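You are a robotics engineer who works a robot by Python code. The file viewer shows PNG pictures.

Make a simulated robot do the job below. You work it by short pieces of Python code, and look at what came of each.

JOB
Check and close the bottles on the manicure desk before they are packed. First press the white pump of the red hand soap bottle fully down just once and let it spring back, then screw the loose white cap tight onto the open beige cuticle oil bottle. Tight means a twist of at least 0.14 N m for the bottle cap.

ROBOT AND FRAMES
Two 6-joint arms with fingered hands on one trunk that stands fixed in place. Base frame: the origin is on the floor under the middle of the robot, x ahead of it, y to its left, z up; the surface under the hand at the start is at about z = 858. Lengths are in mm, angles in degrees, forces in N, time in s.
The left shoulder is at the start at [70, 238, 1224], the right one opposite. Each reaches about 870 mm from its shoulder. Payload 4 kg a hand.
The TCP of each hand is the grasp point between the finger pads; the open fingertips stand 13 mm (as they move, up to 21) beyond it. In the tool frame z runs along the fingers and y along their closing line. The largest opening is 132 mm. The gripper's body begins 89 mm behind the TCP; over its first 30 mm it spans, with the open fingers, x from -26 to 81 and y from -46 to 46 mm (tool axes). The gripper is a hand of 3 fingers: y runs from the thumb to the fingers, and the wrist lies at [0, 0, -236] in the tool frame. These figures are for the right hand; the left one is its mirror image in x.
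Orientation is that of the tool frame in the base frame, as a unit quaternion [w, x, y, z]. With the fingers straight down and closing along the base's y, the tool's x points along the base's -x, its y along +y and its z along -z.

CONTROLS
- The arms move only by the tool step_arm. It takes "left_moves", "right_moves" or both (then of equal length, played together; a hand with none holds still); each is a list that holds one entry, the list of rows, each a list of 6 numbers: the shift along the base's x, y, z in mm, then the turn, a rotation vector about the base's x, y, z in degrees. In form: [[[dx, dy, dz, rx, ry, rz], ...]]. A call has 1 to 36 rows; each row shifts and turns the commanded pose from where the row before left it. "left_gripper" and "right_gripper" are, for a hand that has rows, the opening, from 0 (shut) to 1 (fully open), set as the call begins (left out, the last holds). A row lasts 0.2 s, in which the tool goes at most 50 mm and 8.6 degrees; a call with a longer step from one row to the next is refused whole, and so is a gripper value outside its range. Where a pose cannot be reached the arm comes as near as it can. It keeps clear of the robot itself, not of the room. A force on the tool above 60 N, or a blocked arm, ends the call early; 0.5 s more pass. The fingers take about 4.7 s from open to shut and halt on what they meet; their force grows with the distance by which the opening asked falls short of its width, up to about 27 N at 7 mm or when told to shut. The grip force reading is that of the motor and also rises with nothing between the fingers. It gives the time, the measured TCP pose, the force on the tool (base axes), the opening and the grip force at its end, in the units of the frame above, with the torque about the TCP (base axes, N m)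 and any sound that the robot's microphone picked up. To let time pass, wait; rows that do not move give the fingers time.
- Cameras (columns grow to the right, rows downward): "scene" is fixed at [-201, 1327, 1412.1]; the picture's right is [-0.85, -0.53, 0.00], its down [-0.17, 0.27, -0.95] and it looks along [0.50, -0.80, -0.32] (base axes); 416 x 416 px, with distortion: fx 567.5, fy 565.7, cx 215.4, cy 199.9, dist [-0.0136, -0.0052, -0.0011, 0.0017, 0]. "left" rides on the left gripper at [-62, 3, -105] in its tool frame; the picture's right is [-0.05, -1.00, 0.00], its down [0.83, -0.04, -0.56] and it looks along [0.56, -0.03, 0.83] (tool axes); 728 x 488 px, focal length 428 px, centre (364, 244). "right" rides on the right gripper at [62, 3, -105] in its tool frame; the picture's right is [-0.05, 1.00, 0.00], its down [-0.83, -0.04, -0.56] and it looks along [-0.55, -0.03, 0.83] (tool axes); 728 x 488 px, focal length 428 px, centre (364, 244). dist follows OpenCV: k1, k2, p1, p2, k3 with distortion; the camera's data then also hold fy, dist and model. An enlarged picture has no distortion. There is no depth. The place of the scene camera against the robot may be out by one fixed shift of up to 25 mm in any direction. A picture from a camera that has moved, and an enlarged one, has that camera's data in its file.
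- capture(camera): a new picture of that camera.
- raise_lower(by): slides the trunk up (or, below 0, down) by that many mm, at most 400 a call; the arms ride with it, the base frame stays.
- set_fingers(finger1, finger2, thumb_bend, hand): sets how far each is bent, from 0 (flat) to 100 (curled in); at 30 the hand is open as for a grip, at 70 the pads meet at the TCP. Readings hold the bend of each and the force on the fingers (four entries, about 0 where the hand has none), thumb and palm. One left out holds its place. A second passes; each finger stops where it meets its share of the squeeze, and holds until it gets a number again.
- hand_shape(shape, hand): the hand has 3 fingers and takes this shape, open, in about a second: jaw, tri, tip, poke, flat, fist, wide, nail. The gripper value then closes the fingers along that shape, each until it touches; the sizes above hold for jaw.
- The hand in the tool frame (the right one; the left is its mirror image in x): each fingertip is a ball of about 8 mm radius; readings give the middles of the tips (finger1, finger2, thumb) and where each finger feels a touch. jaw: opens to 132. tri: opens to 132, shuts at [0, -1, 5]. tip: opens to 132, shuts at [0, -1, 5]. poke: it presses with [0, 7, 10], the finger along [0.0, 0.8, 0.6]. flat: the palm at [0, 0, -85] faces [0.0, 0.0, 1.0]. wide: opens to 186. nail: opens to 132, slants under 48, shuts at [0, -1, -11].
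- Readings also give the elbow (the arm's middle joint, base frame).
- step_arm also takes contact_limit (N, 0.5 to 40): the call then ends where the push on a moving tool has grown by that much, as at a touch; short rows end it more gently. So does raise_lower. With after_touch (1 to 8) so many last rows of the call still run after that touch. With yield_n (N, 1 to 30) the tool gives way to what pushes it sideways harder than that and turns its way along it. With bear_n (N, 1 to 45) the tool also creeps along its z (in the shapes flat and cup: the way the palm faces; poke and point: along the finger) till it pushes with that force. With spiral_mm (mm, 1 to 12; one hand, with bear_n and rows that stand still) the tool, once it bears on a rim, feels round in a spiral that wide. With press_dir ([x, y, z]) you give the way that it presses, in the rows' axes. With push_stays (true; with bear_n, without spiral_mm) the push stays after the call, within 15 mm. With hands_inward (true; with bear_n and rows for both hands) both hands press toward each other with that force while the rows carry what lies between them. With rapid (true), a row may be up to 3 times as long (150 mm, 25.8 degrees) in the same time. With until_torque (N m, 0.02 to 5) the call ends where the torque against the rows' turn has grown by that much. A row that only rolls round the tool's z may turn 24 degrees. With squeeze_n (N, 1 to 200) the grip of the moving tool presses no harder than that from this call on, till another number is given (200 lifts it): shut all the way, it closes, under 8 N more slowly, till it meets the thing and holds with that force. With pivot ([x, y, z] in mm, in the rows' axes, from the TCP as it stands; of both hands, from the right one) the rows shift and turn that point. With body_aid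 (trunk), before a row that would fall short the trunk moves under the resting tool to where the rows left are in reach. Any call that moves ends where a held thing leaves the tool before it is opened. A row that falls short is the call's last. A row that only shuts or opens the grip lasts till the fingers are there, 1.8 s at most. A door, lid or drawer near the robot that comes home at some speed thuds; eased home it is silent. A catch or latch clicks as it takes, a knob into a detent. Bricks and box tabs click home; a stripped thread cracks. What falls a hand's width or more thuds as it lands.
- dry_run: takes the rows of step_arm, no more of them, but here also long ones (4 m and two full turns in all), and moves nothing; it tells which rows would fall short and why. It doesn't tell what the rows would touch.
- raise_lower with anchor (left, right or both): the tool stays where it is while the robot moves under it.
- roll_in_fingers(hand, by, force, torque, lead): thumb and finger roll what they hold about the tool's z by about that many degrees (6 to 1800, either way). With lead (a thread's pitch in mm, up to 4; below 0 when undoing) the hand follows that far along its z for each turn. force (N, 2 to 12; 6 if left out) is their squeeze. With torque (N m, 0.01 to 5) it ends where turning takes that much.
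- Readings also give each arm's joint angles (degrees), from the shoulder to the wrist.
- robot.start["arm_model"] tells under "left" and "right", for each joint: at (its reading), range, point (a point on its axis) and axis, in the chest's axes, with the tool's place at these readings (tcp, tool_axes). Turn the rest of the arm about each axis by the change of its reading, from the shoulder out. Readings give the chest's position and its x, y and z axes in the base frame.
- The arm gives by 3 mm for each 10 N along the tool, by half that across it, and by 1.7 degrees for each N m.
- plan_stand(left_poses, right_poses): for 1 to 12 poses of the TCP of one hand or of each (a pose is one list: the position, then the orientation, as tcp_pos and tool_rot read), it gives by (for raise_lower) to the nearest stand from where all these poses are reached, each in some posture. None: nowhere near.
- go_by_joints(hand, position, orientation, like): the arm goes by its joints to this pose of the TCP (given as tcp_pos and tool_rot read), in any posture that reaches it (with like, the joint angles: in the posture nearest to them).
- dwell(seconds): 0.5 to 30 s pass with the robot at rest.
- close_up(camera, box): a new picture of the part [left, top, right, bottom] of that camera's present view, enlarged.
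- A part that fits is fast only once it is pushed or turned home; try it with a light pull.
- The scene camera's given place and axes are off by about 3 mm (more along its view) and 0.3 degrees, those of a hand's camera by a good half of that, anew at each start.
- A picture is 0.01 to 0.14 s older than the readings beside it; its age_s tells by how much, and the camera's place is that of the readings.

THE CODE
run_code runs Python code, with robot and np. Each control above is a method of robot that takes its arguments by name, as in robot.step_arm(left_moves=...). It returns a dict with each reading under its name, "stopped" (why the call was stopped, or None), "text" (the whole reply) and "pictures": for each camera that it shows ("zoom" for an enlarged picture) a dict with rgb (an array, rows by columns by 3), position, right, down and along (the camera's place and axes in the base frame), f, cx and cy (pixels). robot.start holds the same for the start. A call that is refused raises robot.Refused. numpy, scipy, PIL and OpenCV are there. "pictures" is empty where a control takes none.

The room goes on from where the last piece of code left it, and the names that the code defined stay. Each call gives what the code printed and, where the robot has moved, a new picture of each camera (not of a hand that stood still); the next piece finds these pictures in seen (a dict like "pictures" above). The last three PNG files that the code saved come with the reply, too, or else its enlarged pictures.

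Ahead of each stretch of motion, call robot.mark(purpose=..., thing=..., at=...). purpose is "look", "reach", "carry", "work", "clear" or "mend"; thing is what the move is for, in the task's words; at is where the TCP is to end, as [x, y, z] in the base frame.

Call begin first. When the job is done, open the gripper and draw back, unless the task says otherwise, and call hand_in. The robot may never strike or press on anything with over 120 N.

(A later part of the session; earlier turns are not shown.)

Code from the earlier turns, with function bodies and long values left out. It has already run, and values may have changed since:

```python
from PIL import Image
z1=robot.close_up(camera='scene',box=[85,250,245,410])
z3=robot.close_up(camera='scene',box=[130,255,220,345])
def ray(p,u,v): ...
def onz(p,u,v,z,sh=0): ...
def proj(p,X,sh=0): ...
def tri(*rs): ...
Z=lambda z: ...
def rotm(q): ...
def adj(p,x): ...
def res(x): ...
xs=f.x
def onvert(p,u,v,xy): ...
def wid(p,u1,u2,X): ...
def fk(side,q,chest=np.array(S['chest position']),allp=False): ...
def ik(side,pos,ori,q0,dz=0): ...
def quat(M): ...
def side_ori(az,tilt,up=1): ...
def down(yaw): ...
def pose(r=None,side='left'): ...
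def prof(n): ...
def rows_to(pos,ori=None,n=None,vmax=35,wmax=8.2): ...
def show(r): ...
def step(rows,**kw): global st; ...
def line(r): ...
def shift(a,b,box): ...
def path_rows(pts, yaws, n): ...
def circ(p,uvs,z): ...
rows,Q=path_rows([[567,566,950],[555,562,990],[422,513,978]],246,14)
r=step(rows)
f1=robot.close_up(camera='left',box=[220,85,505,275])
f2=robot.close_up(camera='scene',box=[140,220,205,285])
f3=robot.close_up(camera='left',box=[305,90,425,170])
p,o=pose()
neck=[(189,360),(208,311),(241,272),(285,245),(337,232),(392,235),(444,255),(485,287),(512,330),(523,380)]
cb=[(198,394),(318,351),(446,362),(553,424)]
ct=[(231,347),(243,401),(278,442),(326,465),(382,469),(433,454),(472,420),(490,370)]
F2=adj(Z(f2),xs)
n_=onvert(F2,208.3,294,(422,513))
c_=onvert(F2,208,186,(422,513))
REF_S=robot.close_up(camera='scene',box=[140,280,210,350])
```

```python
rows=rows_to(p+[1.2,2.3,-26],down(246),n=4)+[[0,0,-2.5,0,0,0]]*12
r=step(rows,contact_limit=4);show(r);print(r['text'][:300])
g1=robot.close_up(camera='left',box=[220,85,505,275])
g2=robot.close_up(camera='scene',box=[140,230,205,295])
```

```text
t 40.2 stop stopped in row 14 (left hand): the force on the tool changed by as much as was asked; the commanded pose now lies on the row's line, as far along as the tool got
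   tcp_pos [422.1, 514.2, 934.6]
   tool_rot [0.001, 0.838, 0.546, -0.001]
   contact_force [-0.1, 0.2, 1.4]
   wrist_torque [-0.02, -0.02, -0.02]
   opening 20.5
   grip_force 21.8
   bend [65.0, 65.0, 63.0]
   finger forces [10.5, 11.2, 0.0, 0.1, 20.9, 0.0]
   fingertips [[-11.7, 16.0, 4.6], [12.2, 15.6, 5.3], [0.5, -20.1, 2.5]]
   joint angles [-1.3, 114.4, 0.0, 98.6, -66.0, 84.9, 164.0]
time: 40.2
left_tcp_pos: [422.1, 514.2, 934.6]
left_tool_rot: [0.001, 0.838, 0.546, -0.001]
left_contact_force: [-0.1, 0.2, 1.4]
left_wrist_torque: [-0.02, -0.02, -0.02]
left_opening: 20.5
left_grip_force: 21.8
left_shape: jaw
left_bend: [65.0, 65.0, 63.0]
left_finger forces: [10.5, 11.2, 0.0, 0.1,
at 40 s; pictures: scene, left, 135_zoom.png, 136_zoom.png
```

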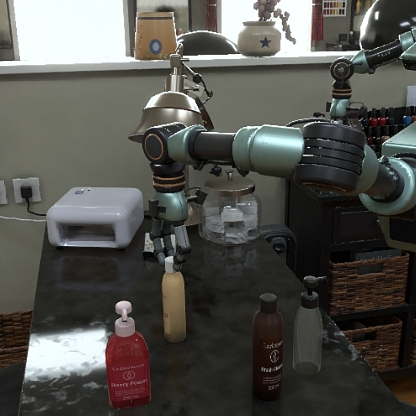

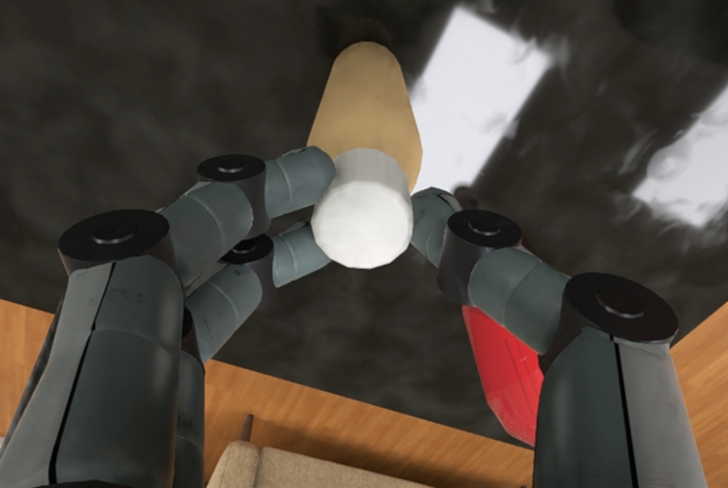

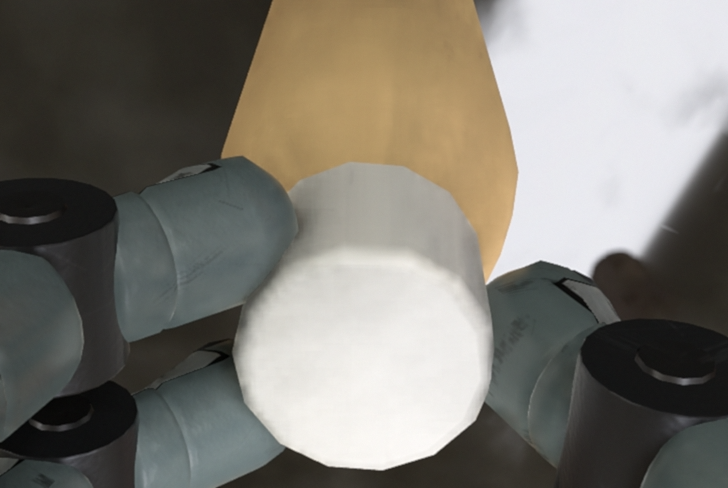

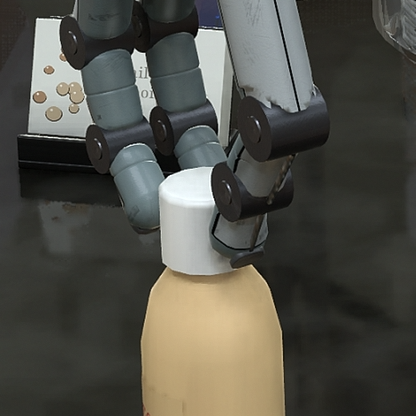

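```python
robot.mark(purpose='work',thing='white cap on the beige cuticle oil bottle',at=[422,514,932])
def yaw_of(r):
    p,o=pose(r);return np.degrees(np.arctan2(-o[1,0],-o[0,0]))
def tl(r):
    p,o=pose(r)
    extra=[l for l in r['text'].split('\n') if not l.startswith(('left_','right_','time','trunk','chest'))]
    print(r['time'],'tcp',p,'yaw %.1f'%yaw_of(r),'q7',r['left_joint angles'][6],'F',r['left_contact_force'],'T',r['left_wrist_torque'],'ff',r['left_finger forces'],'touch',r.get('left_touch'),extra)
def label():
    z=robot.close_up(camera='scene',box=[140,280,210,350])
    s=shift(Z(REF_S)['rgb'],Z(z)['rgb'],(141,195,182,235));print('label',np.array(s));return z,s
r=step([[0,0,0,0,0,-a] for a in (0,0,5,10,10,10,10)],bear_n=10,until_torque=0.1,push_stays=True);tl(r)
h,s=label()
g2=robot.close_up(camera='scene',box=[140,230,205,295])
```

```text
42.0 tcp [422.7 513.4 931.6] yaw -158.9 q7 118.8 F [-1.9, -0.4, 9.2] T [-0.04, 0.03, 0.05] ff [11.2, 12.0, 0.1, 0.1, 22.7, 0.0] touch [[-8.2, 11.9, 5.7], [8.9, 11.0, 4.6], [-1.4, -13.7, 4.1]] ["left joints allow a turn about the tool's z of: [290.0, -50.0]"]
label [0.72 1.58 0.91]
at 42 s; pictures: scene, left, 139_zoom.png, 140_zoom.png
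```

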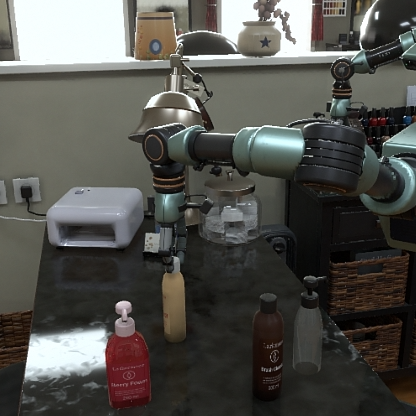

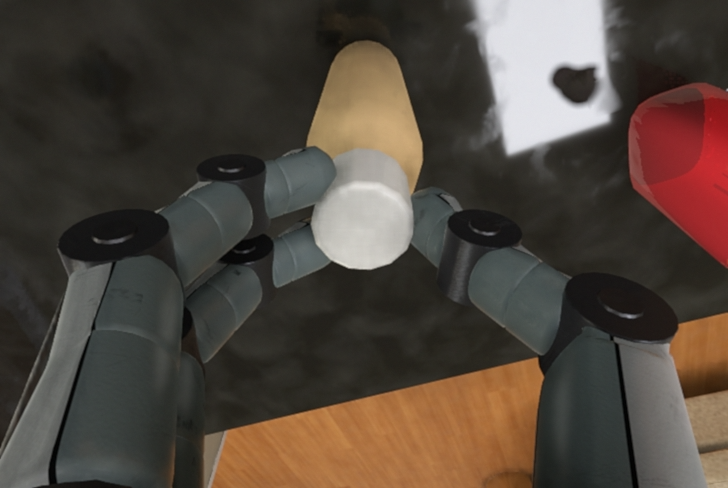

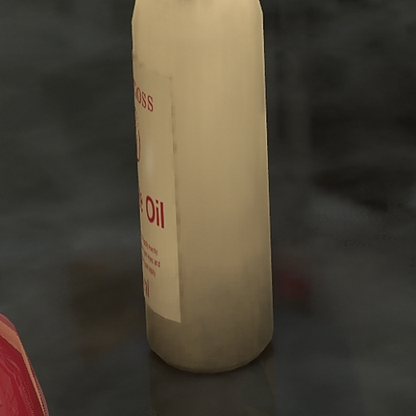

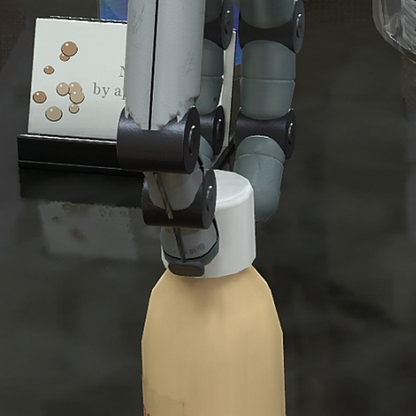

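```python
r=step([[0,0,0,0,0,-a] for a in [6]+[12]*10+[9]],bear_n=11,until_torque=0.07,push_stays=True);tl(r)
h,s=label()
g2=robot.close_up(camera='scene',box=[140,230,205,295])
g1=robot.close_up(camera='left',box=[220,85,505,275])
```

```text
45.0 tcp [421.1 515.6 931.1] yaw 66.4 q7 -15.5 F [-0.7, -0.5, 11.1] T [0.02, 0.06, -0.01] ff [10.7, 13.0, 0.1, 0.0, 22.8, 0.0] touch [[-8.5, 12.2, 4.4], [8.8, 11.7, 4.3], [0.1, -14.5, 4.4]] ["left joints allow a turn about the tool's z of: [150.0, -180.0]"]
label [0.63 1.74 0.88]
at 45 s; pictures: scene, left, 143_zoom.png, 144_zoom.png, 145_zoom.png
```

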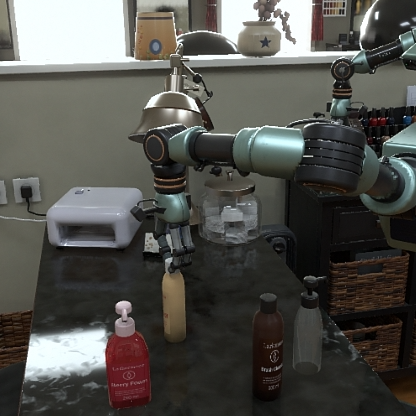

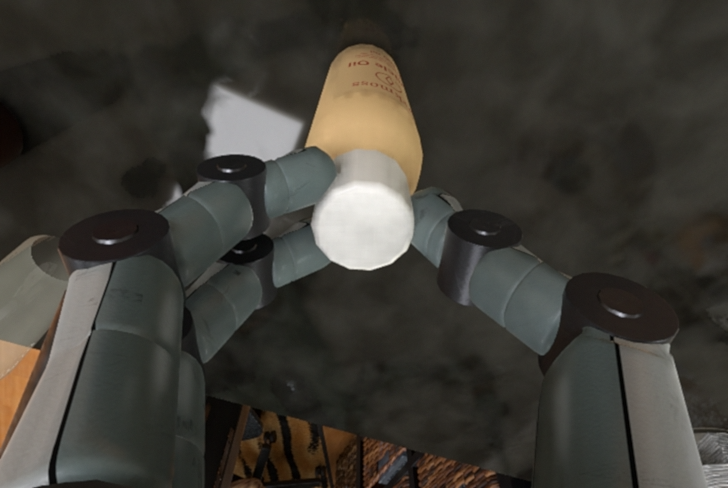

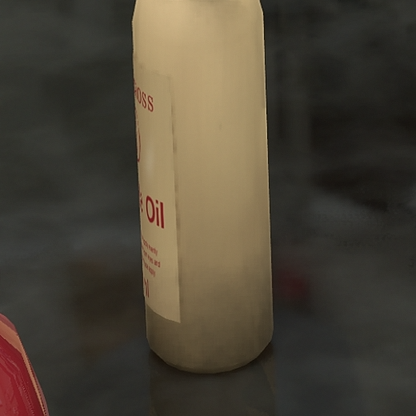

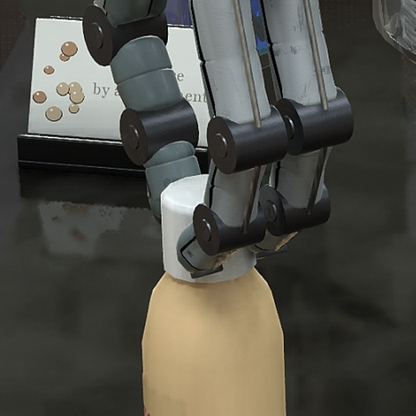

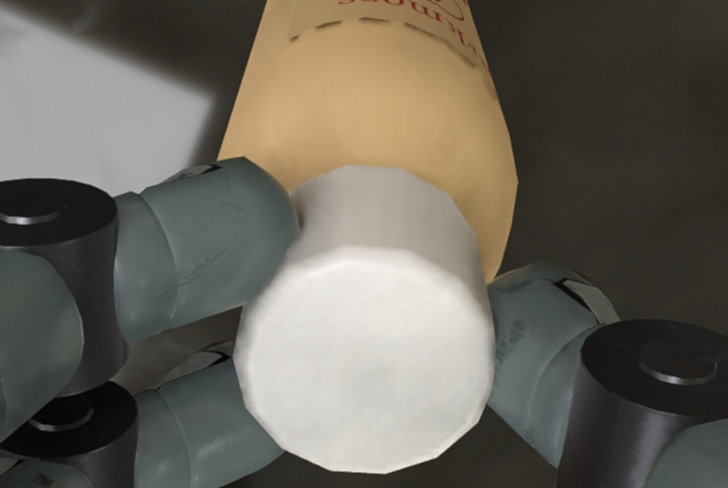

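```python
for k in range(2):
    r=step([[0,0,0,0,0,-6]]*12,bear_n=17,until_torque=0.08,push_stays=True,left_gripper=0,squeeze_n=200);tl(r)
    h,s=label()
    if r['stopped'] or abs(s[0])>4 or s[2]<0.75: break
g2=robot.close_up(camera='scene',box=[140,230,205,295])
g1=robot.close_up(camera='left',box=[220,85,505,275])
```

```text
47.9 tcp [422.  514.8 928.7] yaw -5.6 q7 -87.4 F [-1.8, 0.6, 16.3] T [-0.02, 0.0, 0.1] ff [13.3, 16.8, 0.0, 0.0, 29.1, 0.0] touch [[-7.6, 12.2, 3.3], [8.9, 10.9, 3.6], [-0.2, -14.4, 3.1]] ["left joints allow a turn about the tool's z of: [80.0, -260.0]"]
label [-0.26  1.31  0.94]
50.6 tcp [422.6 513.6 929.1] yaw -77.0 q7 -159.2 F [-0.5, -0.5, 16.5] T [-0.01, -0.03, 0.12] ff [14.1, 17.1, 0.1, 0.1, 28.9, 0.0] touch [[-7.7, 12.5, 4.8], [9.6, 11.2, 4.0], [-0.3, -13.5, 2.5]] ["left joints allow a turn about the tool's z of: [10.0, -330.0]"]
label [-25.05   4.67   0.41]
at 51 s; pictures: scene, left, 150_zoom.png, 151_zoom.png, 152_zoom.png
```

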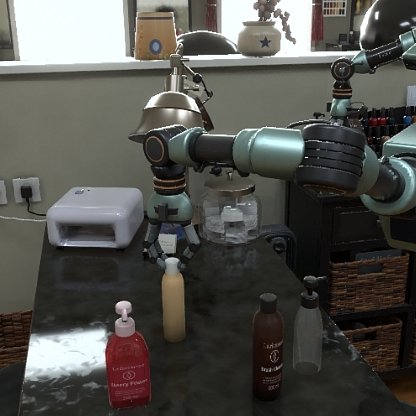

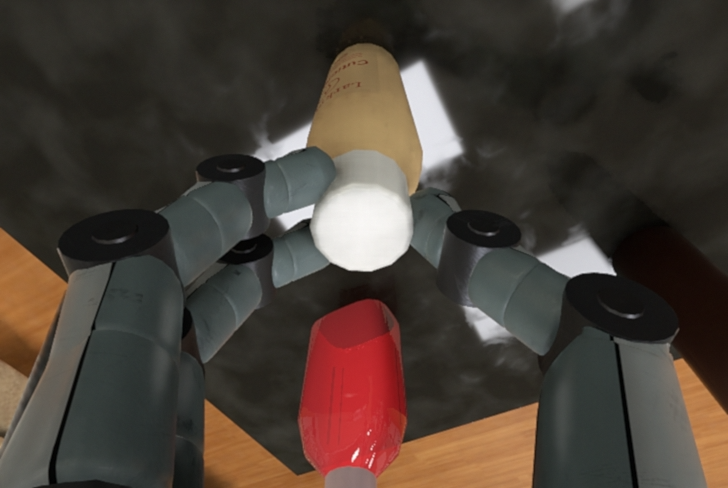

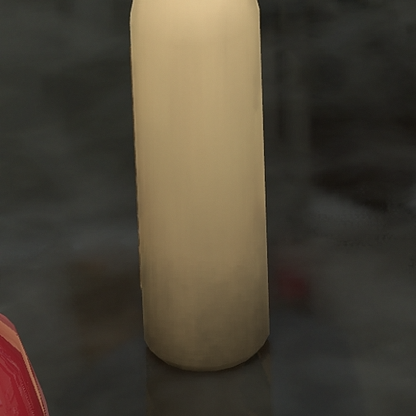

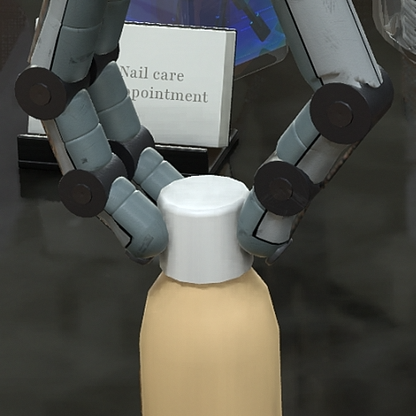

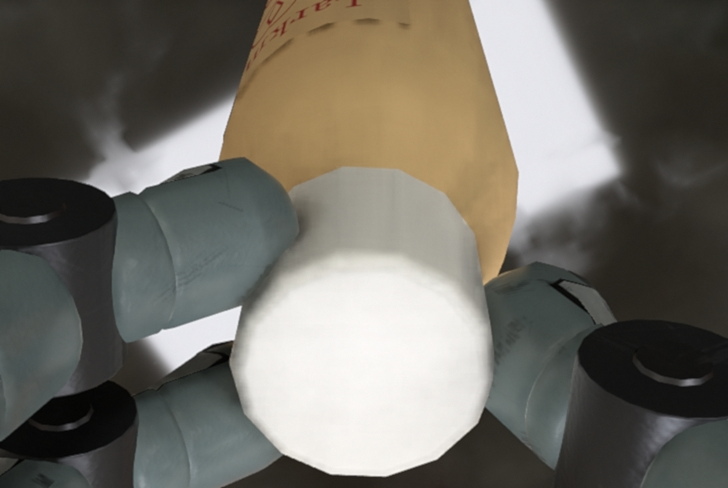

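```python
REL0=robot.close_up(camera='left',box=[282,35,447,145])
robot.mark(purpose='mend',thing='beige cuticle oil bottle that turned along',at=[422,514,931])
r=step([[0]*6]*4+[[0,0,0,0,0,a] for a in (5,10,14,14,14,12,8,4)],bear_n=1,push_stays=True);tl(r)
h,s=label()
REL1=robot.close_up(camera='left',box=[282,35,447,145])
```

```text
53.4 tcp [422.3 514.4 930. ] yaw 3.2 q7 -78.5 F [0.4, 2.0, 1.5] T [0.05, -0.03, 0.01] ff [14.6, 15.1, 0.0, 0.0, 27.0, 0.0] touch [[-8.2, 11.7, 4.4], [9.3, 10.6, 5.5], [-0.2, -14.1, 3.7]] ["left joints allow a turn about the tool's z of: [90.0, -250.0]"]
label [6.28 6.03 0.56]
at 53 s; pictures: scene, left, 154_zoom.png, 156_zoom.png, 157_zoom.png
```

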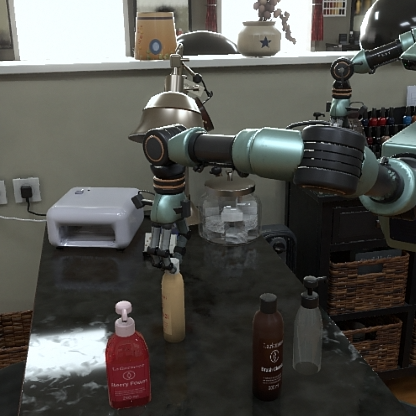

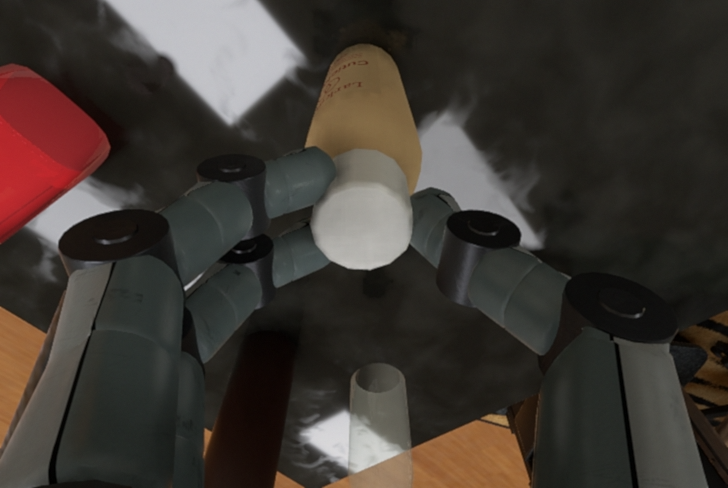

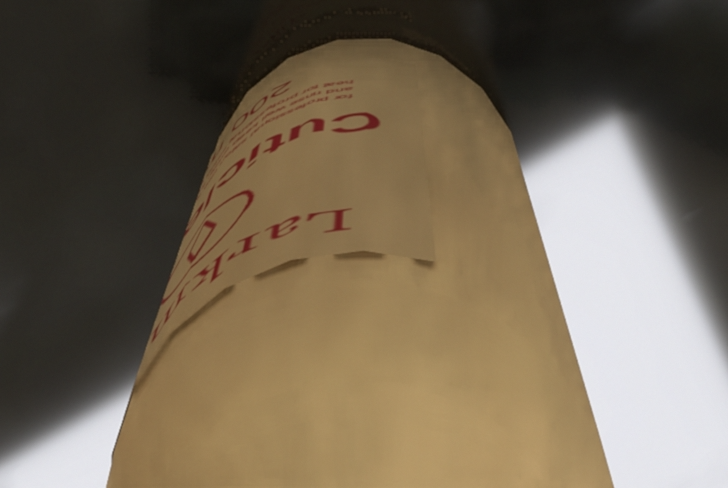

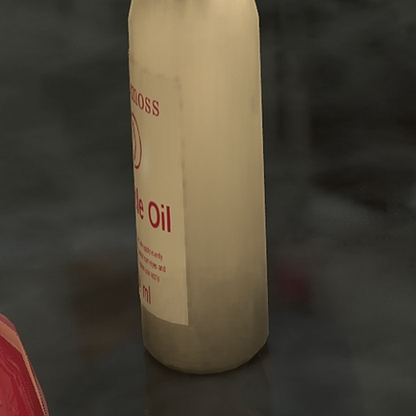

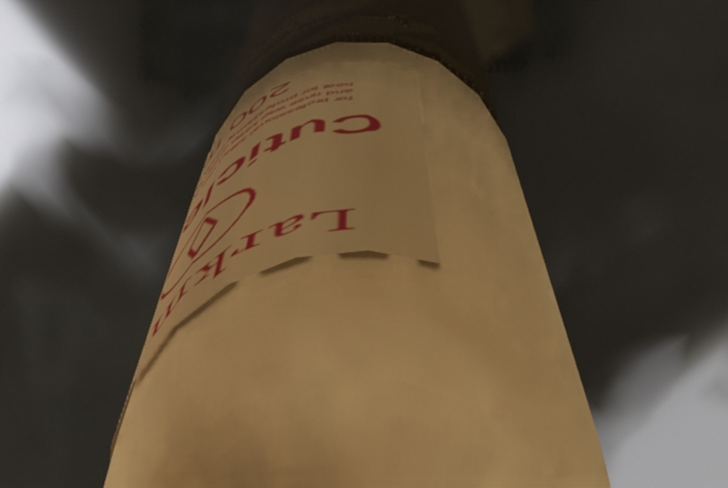

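```python
robot.mark(purpose='work',thing='white cap on the beige cuticle oil bottle',at=[422,514,927])
r=step([[0]*6]*5+[[0,0,0,0,0,-3]]*6,bear_n=35,until_torque=0.22,push_stays=True);tl(r)
h,s=label()
REL2=robot.close_up(camera='left',box=[282,35,447,145])
g2=robot.close_up(camera='scene',box=[140,230,205,295])
```

```text
56.2 tcp [423.1 515.1 929. ] yaw -7.3 q7 -88.7 F [-0.7, -1.2, 7.0] T [-0.04, 0.05, 0.0] ff [13.7, 15.5, 0.0, 0.0, 27.1, 0.0] touch [[-8.6, 13.1, 4.1], [9.6, 12.6, 4.0], [0.1, -13.0, 2.8]] ["left joints allow a turn about the tool's z of: [80.0, -260.0]", 'stopped in row 10 (left hand): the torque grew by the amount asked; the commanded pose is now the measured one']
label [3.96 6.45 0.6 ]
at 56 s; pictures: scene, left, 160_zoom.png, 161_zoom.png, 162_zoom.png
```

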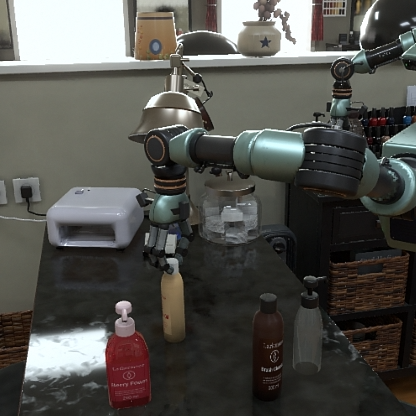

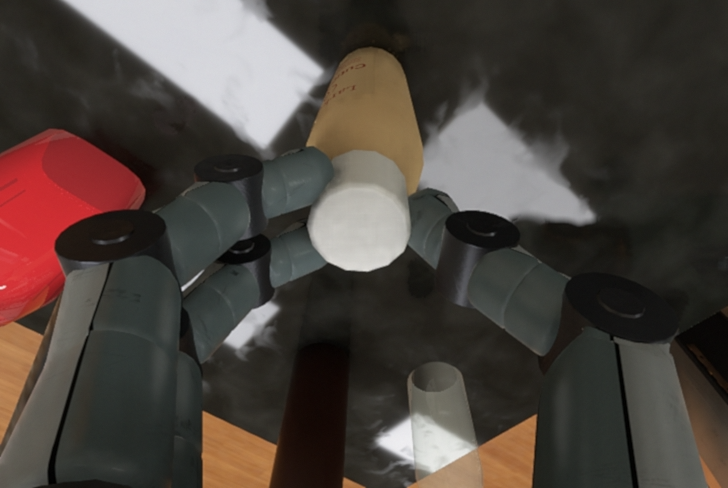

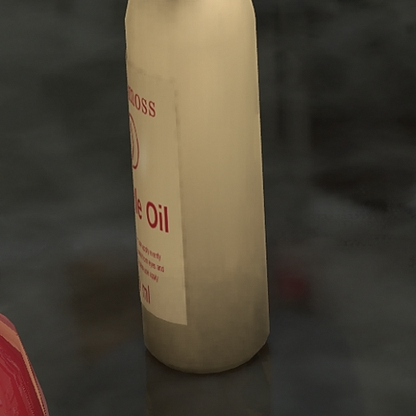

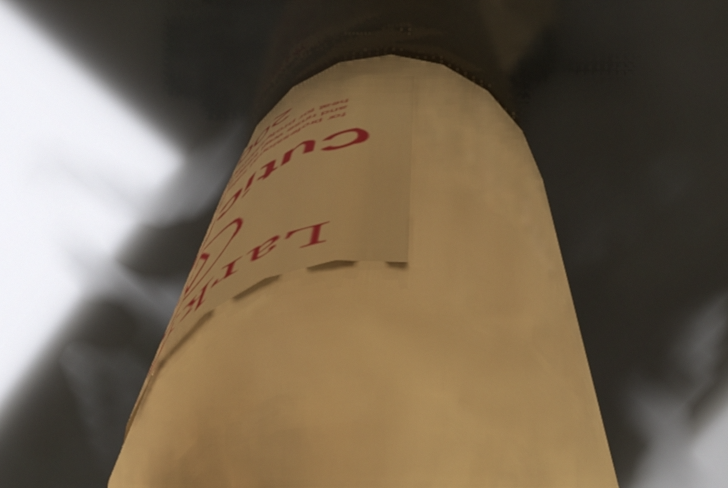

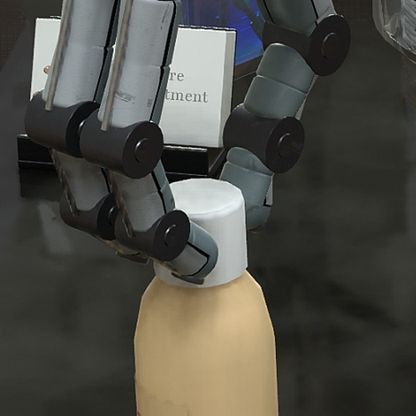

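```python
print(r['text'])
g3=robot.close_up(camera='left',box=[220,85,505,275])
im=np.hstack([Z(g1)['rgb'][130:488,200:530],Z(g3)['rgb'][130:488,200:530]])
Image.fromarray(im).resize((1320,716),Image.LANCZOS).save('cmp.png')
g4=robot.close_up(camera='scene',box=[130,255,220,345])
Image.fromarray(np.hstack([Z(z3)['rgb'],Z(g4)['rgb']])).save('cmp2.png')
```

```text
time: 56.2
left_tcp_pos: [423.1, 515.1, 929.0]
left_tool_rot: [0.006, 0.064, 0.998, 0.007]
left_contact_force: [-0.7, -1.2, 7.0]
left_wrist_torque: [-0.04, 0.05, 0.0]
left_opening: 22.5
left_grip_force: 27.0
left_shape: jaw
left_bend: [65.0, 65.0, 63.0]
left_finger forces: [13.7, 15.5, 0.0, 0.0, 27.1, 0.0]
left_fingertips: [[-11.9, 16.7, 4.1], [12.1, 16.4, 3.4], [0.2, -18.3, 3.0]]
left_touch: [[-8.6, 13.1, 4.1], [9.6, 12.6, 4.0], [0.1, -13.0, 2.8]]
left_joint angles: [-0.8, 113.0, 0.0, 99.3, -68.3, 84.9, -88.7]
left_elbow: [103.0, 532.1, 1176.1]
right_tcp_pos: [410.6, -361.0, 990.6]
right_tool_rot: [-0.001, 0.0, 1.0, -0.002]
right_contact_force: [0.2, 0.3, 0.2]
right_wrist_torque: [0.0, -0.02, -0.05]
right_opening: 132.1
right_grip_force: 0.1
right_shape: jaw
right_bend: [30.0, 30.0, 30.0]
right_finger forces: [0.0, 0.1, 0.0, 0.0, 0.1, 0.0]
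right_fingertips: [[12.2, 73.9, 4.5], [-11.9, 74.8, 5.1], [-0.1, -75.1, 4.0]]
right_joint angles: [-2.2, 146.5, 0.0, 113.2, -36.4, 68.7, 103.5]
right_elbow: [109.5, -414.8, 1320.1]
left joints allow a turn about the tool's z of: [80.0, -260.0]
trunk travel left (down, up): [-500.0, 440.0]
chest position: [1.2, 0.3, 1054.1]
chest axes: [[1.0, -0.0001, -0.0019], [0.0001, 1.0, -0.0001], [0.0019, 0.0001, 1.0]]
stopped in row 10 (left hand): the torque grew by the amount asked; the commanded pose is now the measured one
at 56 s; pictures: cmp.png, cmp2.png
```

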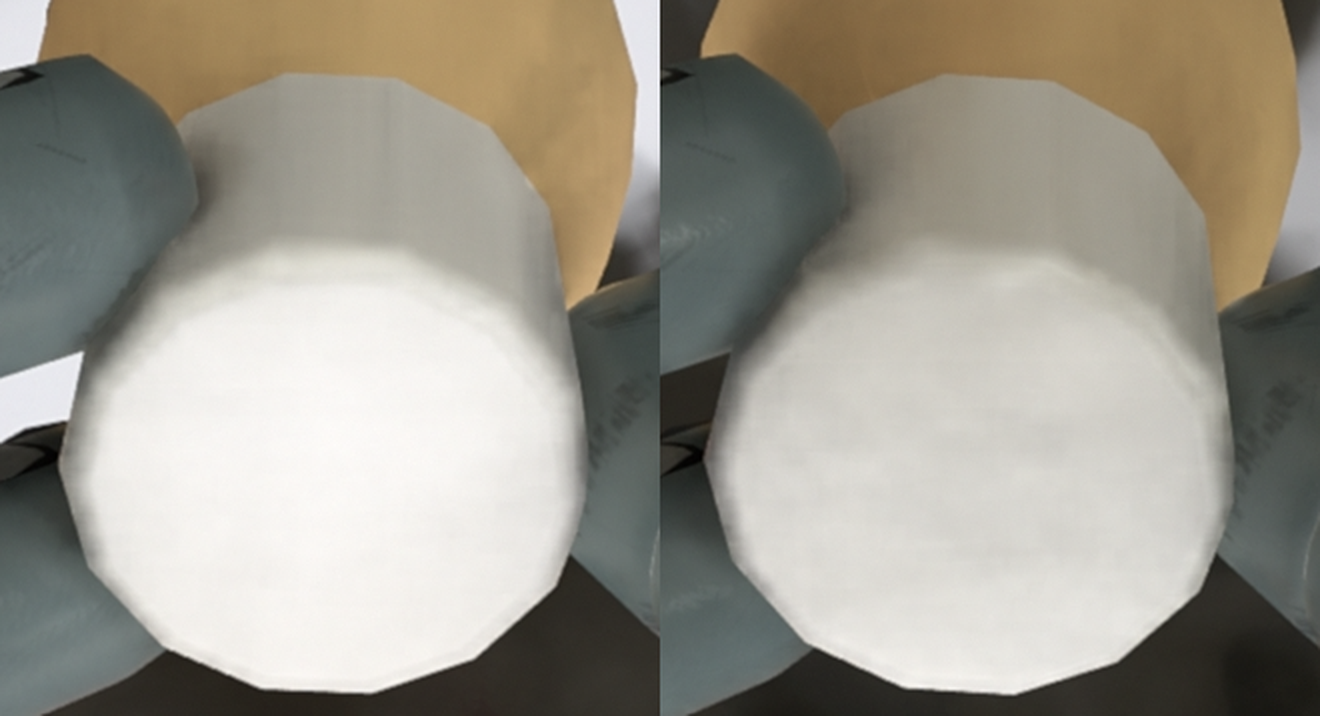

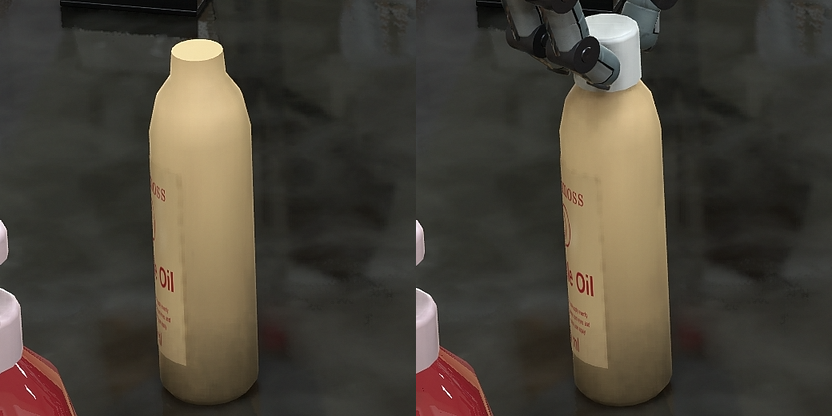

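```python
robot.mark(purpose='clear',thing='white cap on the beige cuticle oil bottle',at=[422,514,1060])
r=step([[-0.5,-0.4,1,0,0,0],[-0.5,-0.4,1,0,0,0],[0]*6,[0]*6,[0]*6,[0,0,2,0,0,0]]+[[0,0,d,0,0,0] for d in (6,12,20,28,28,22,11)],left_gripper=0.75);show(r);print(r['text'][-300:])
k1=robot.close_up(camera='scene',box=[85,250,245,410])
k2=robot.close_up(camera='scene',box=[152,250,192,290])
Image.fromarray(np.hstack([Z(z1)['rgb'],Z(k1)['rgb'],Z(k2)['rgb']])).save('end.png')
```

```text
t 59.8 stop None
   tcp_pos [422.9, 516.7, 1055.1]
   tool_rot [0.005, 0.065, 0.998, 0.007]
   contact_force [-0.5, -0.3, 0.0]
   wrist_torque [-0.01, -0.01, -0.04]
   opening 96.6
   grip_force 0.1
   bend [40.0, 40.0, 41.0]
   finger forces [0.0, 0.1, 0.0, 0.1, 0.0, 0.1]
   fingertips [[-11.8, 57.5, 4.9], [12.1, 57.2, 5.4], [0.5, -58.3, 4.1]]
   joint angles [-0.6, 131.6, 0.0, 86.9, -49.2, 90.5, -99.8]
, 146.3, 0.0, 113.3, -36.6, 68.7, 103.6]
right_elbow: [108.9, -414.4, 1319.3]
left joints allow a turn about the tool's z of: [70.0, -270.0]
trunk travel left (down, up): [-500.0, 440.0]
chest position: [2.4, -0.0, 1053.9]
chest axes: [[1.0, 0.0, -0.0025], [0.0, 1.0, -0.0011], [0.0025, 0.0011, 1.0]]
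at 60 s; pictures: scene, left, end.png
```

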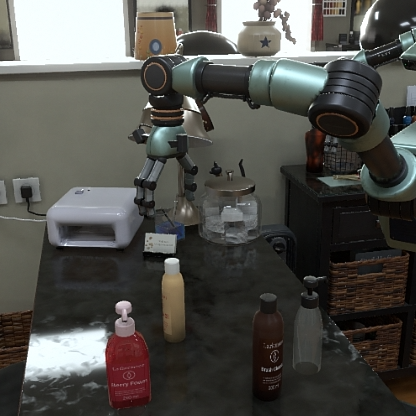

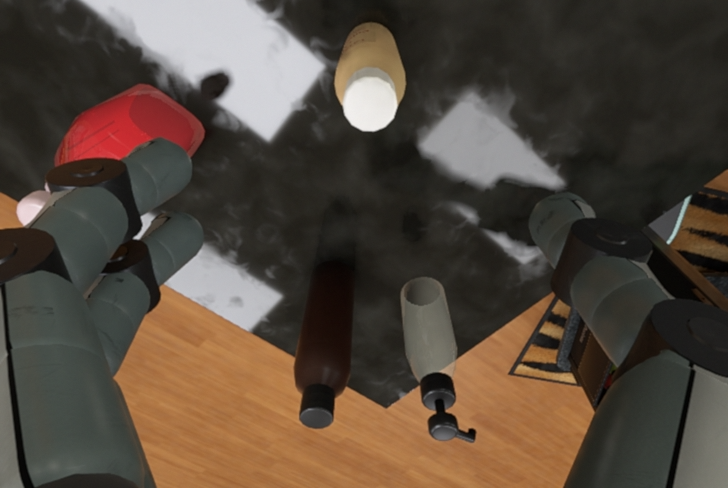

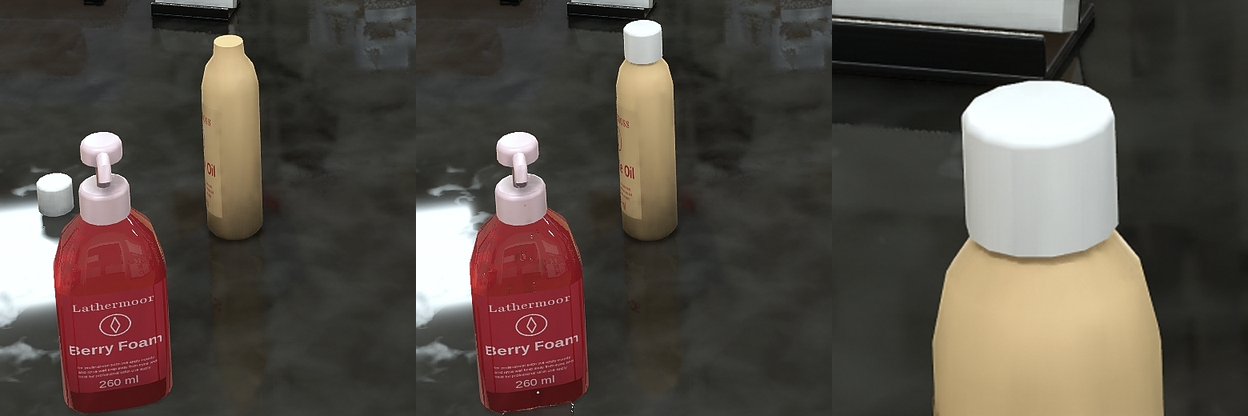

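Request:
hand_in()

```text
Handed in.
```

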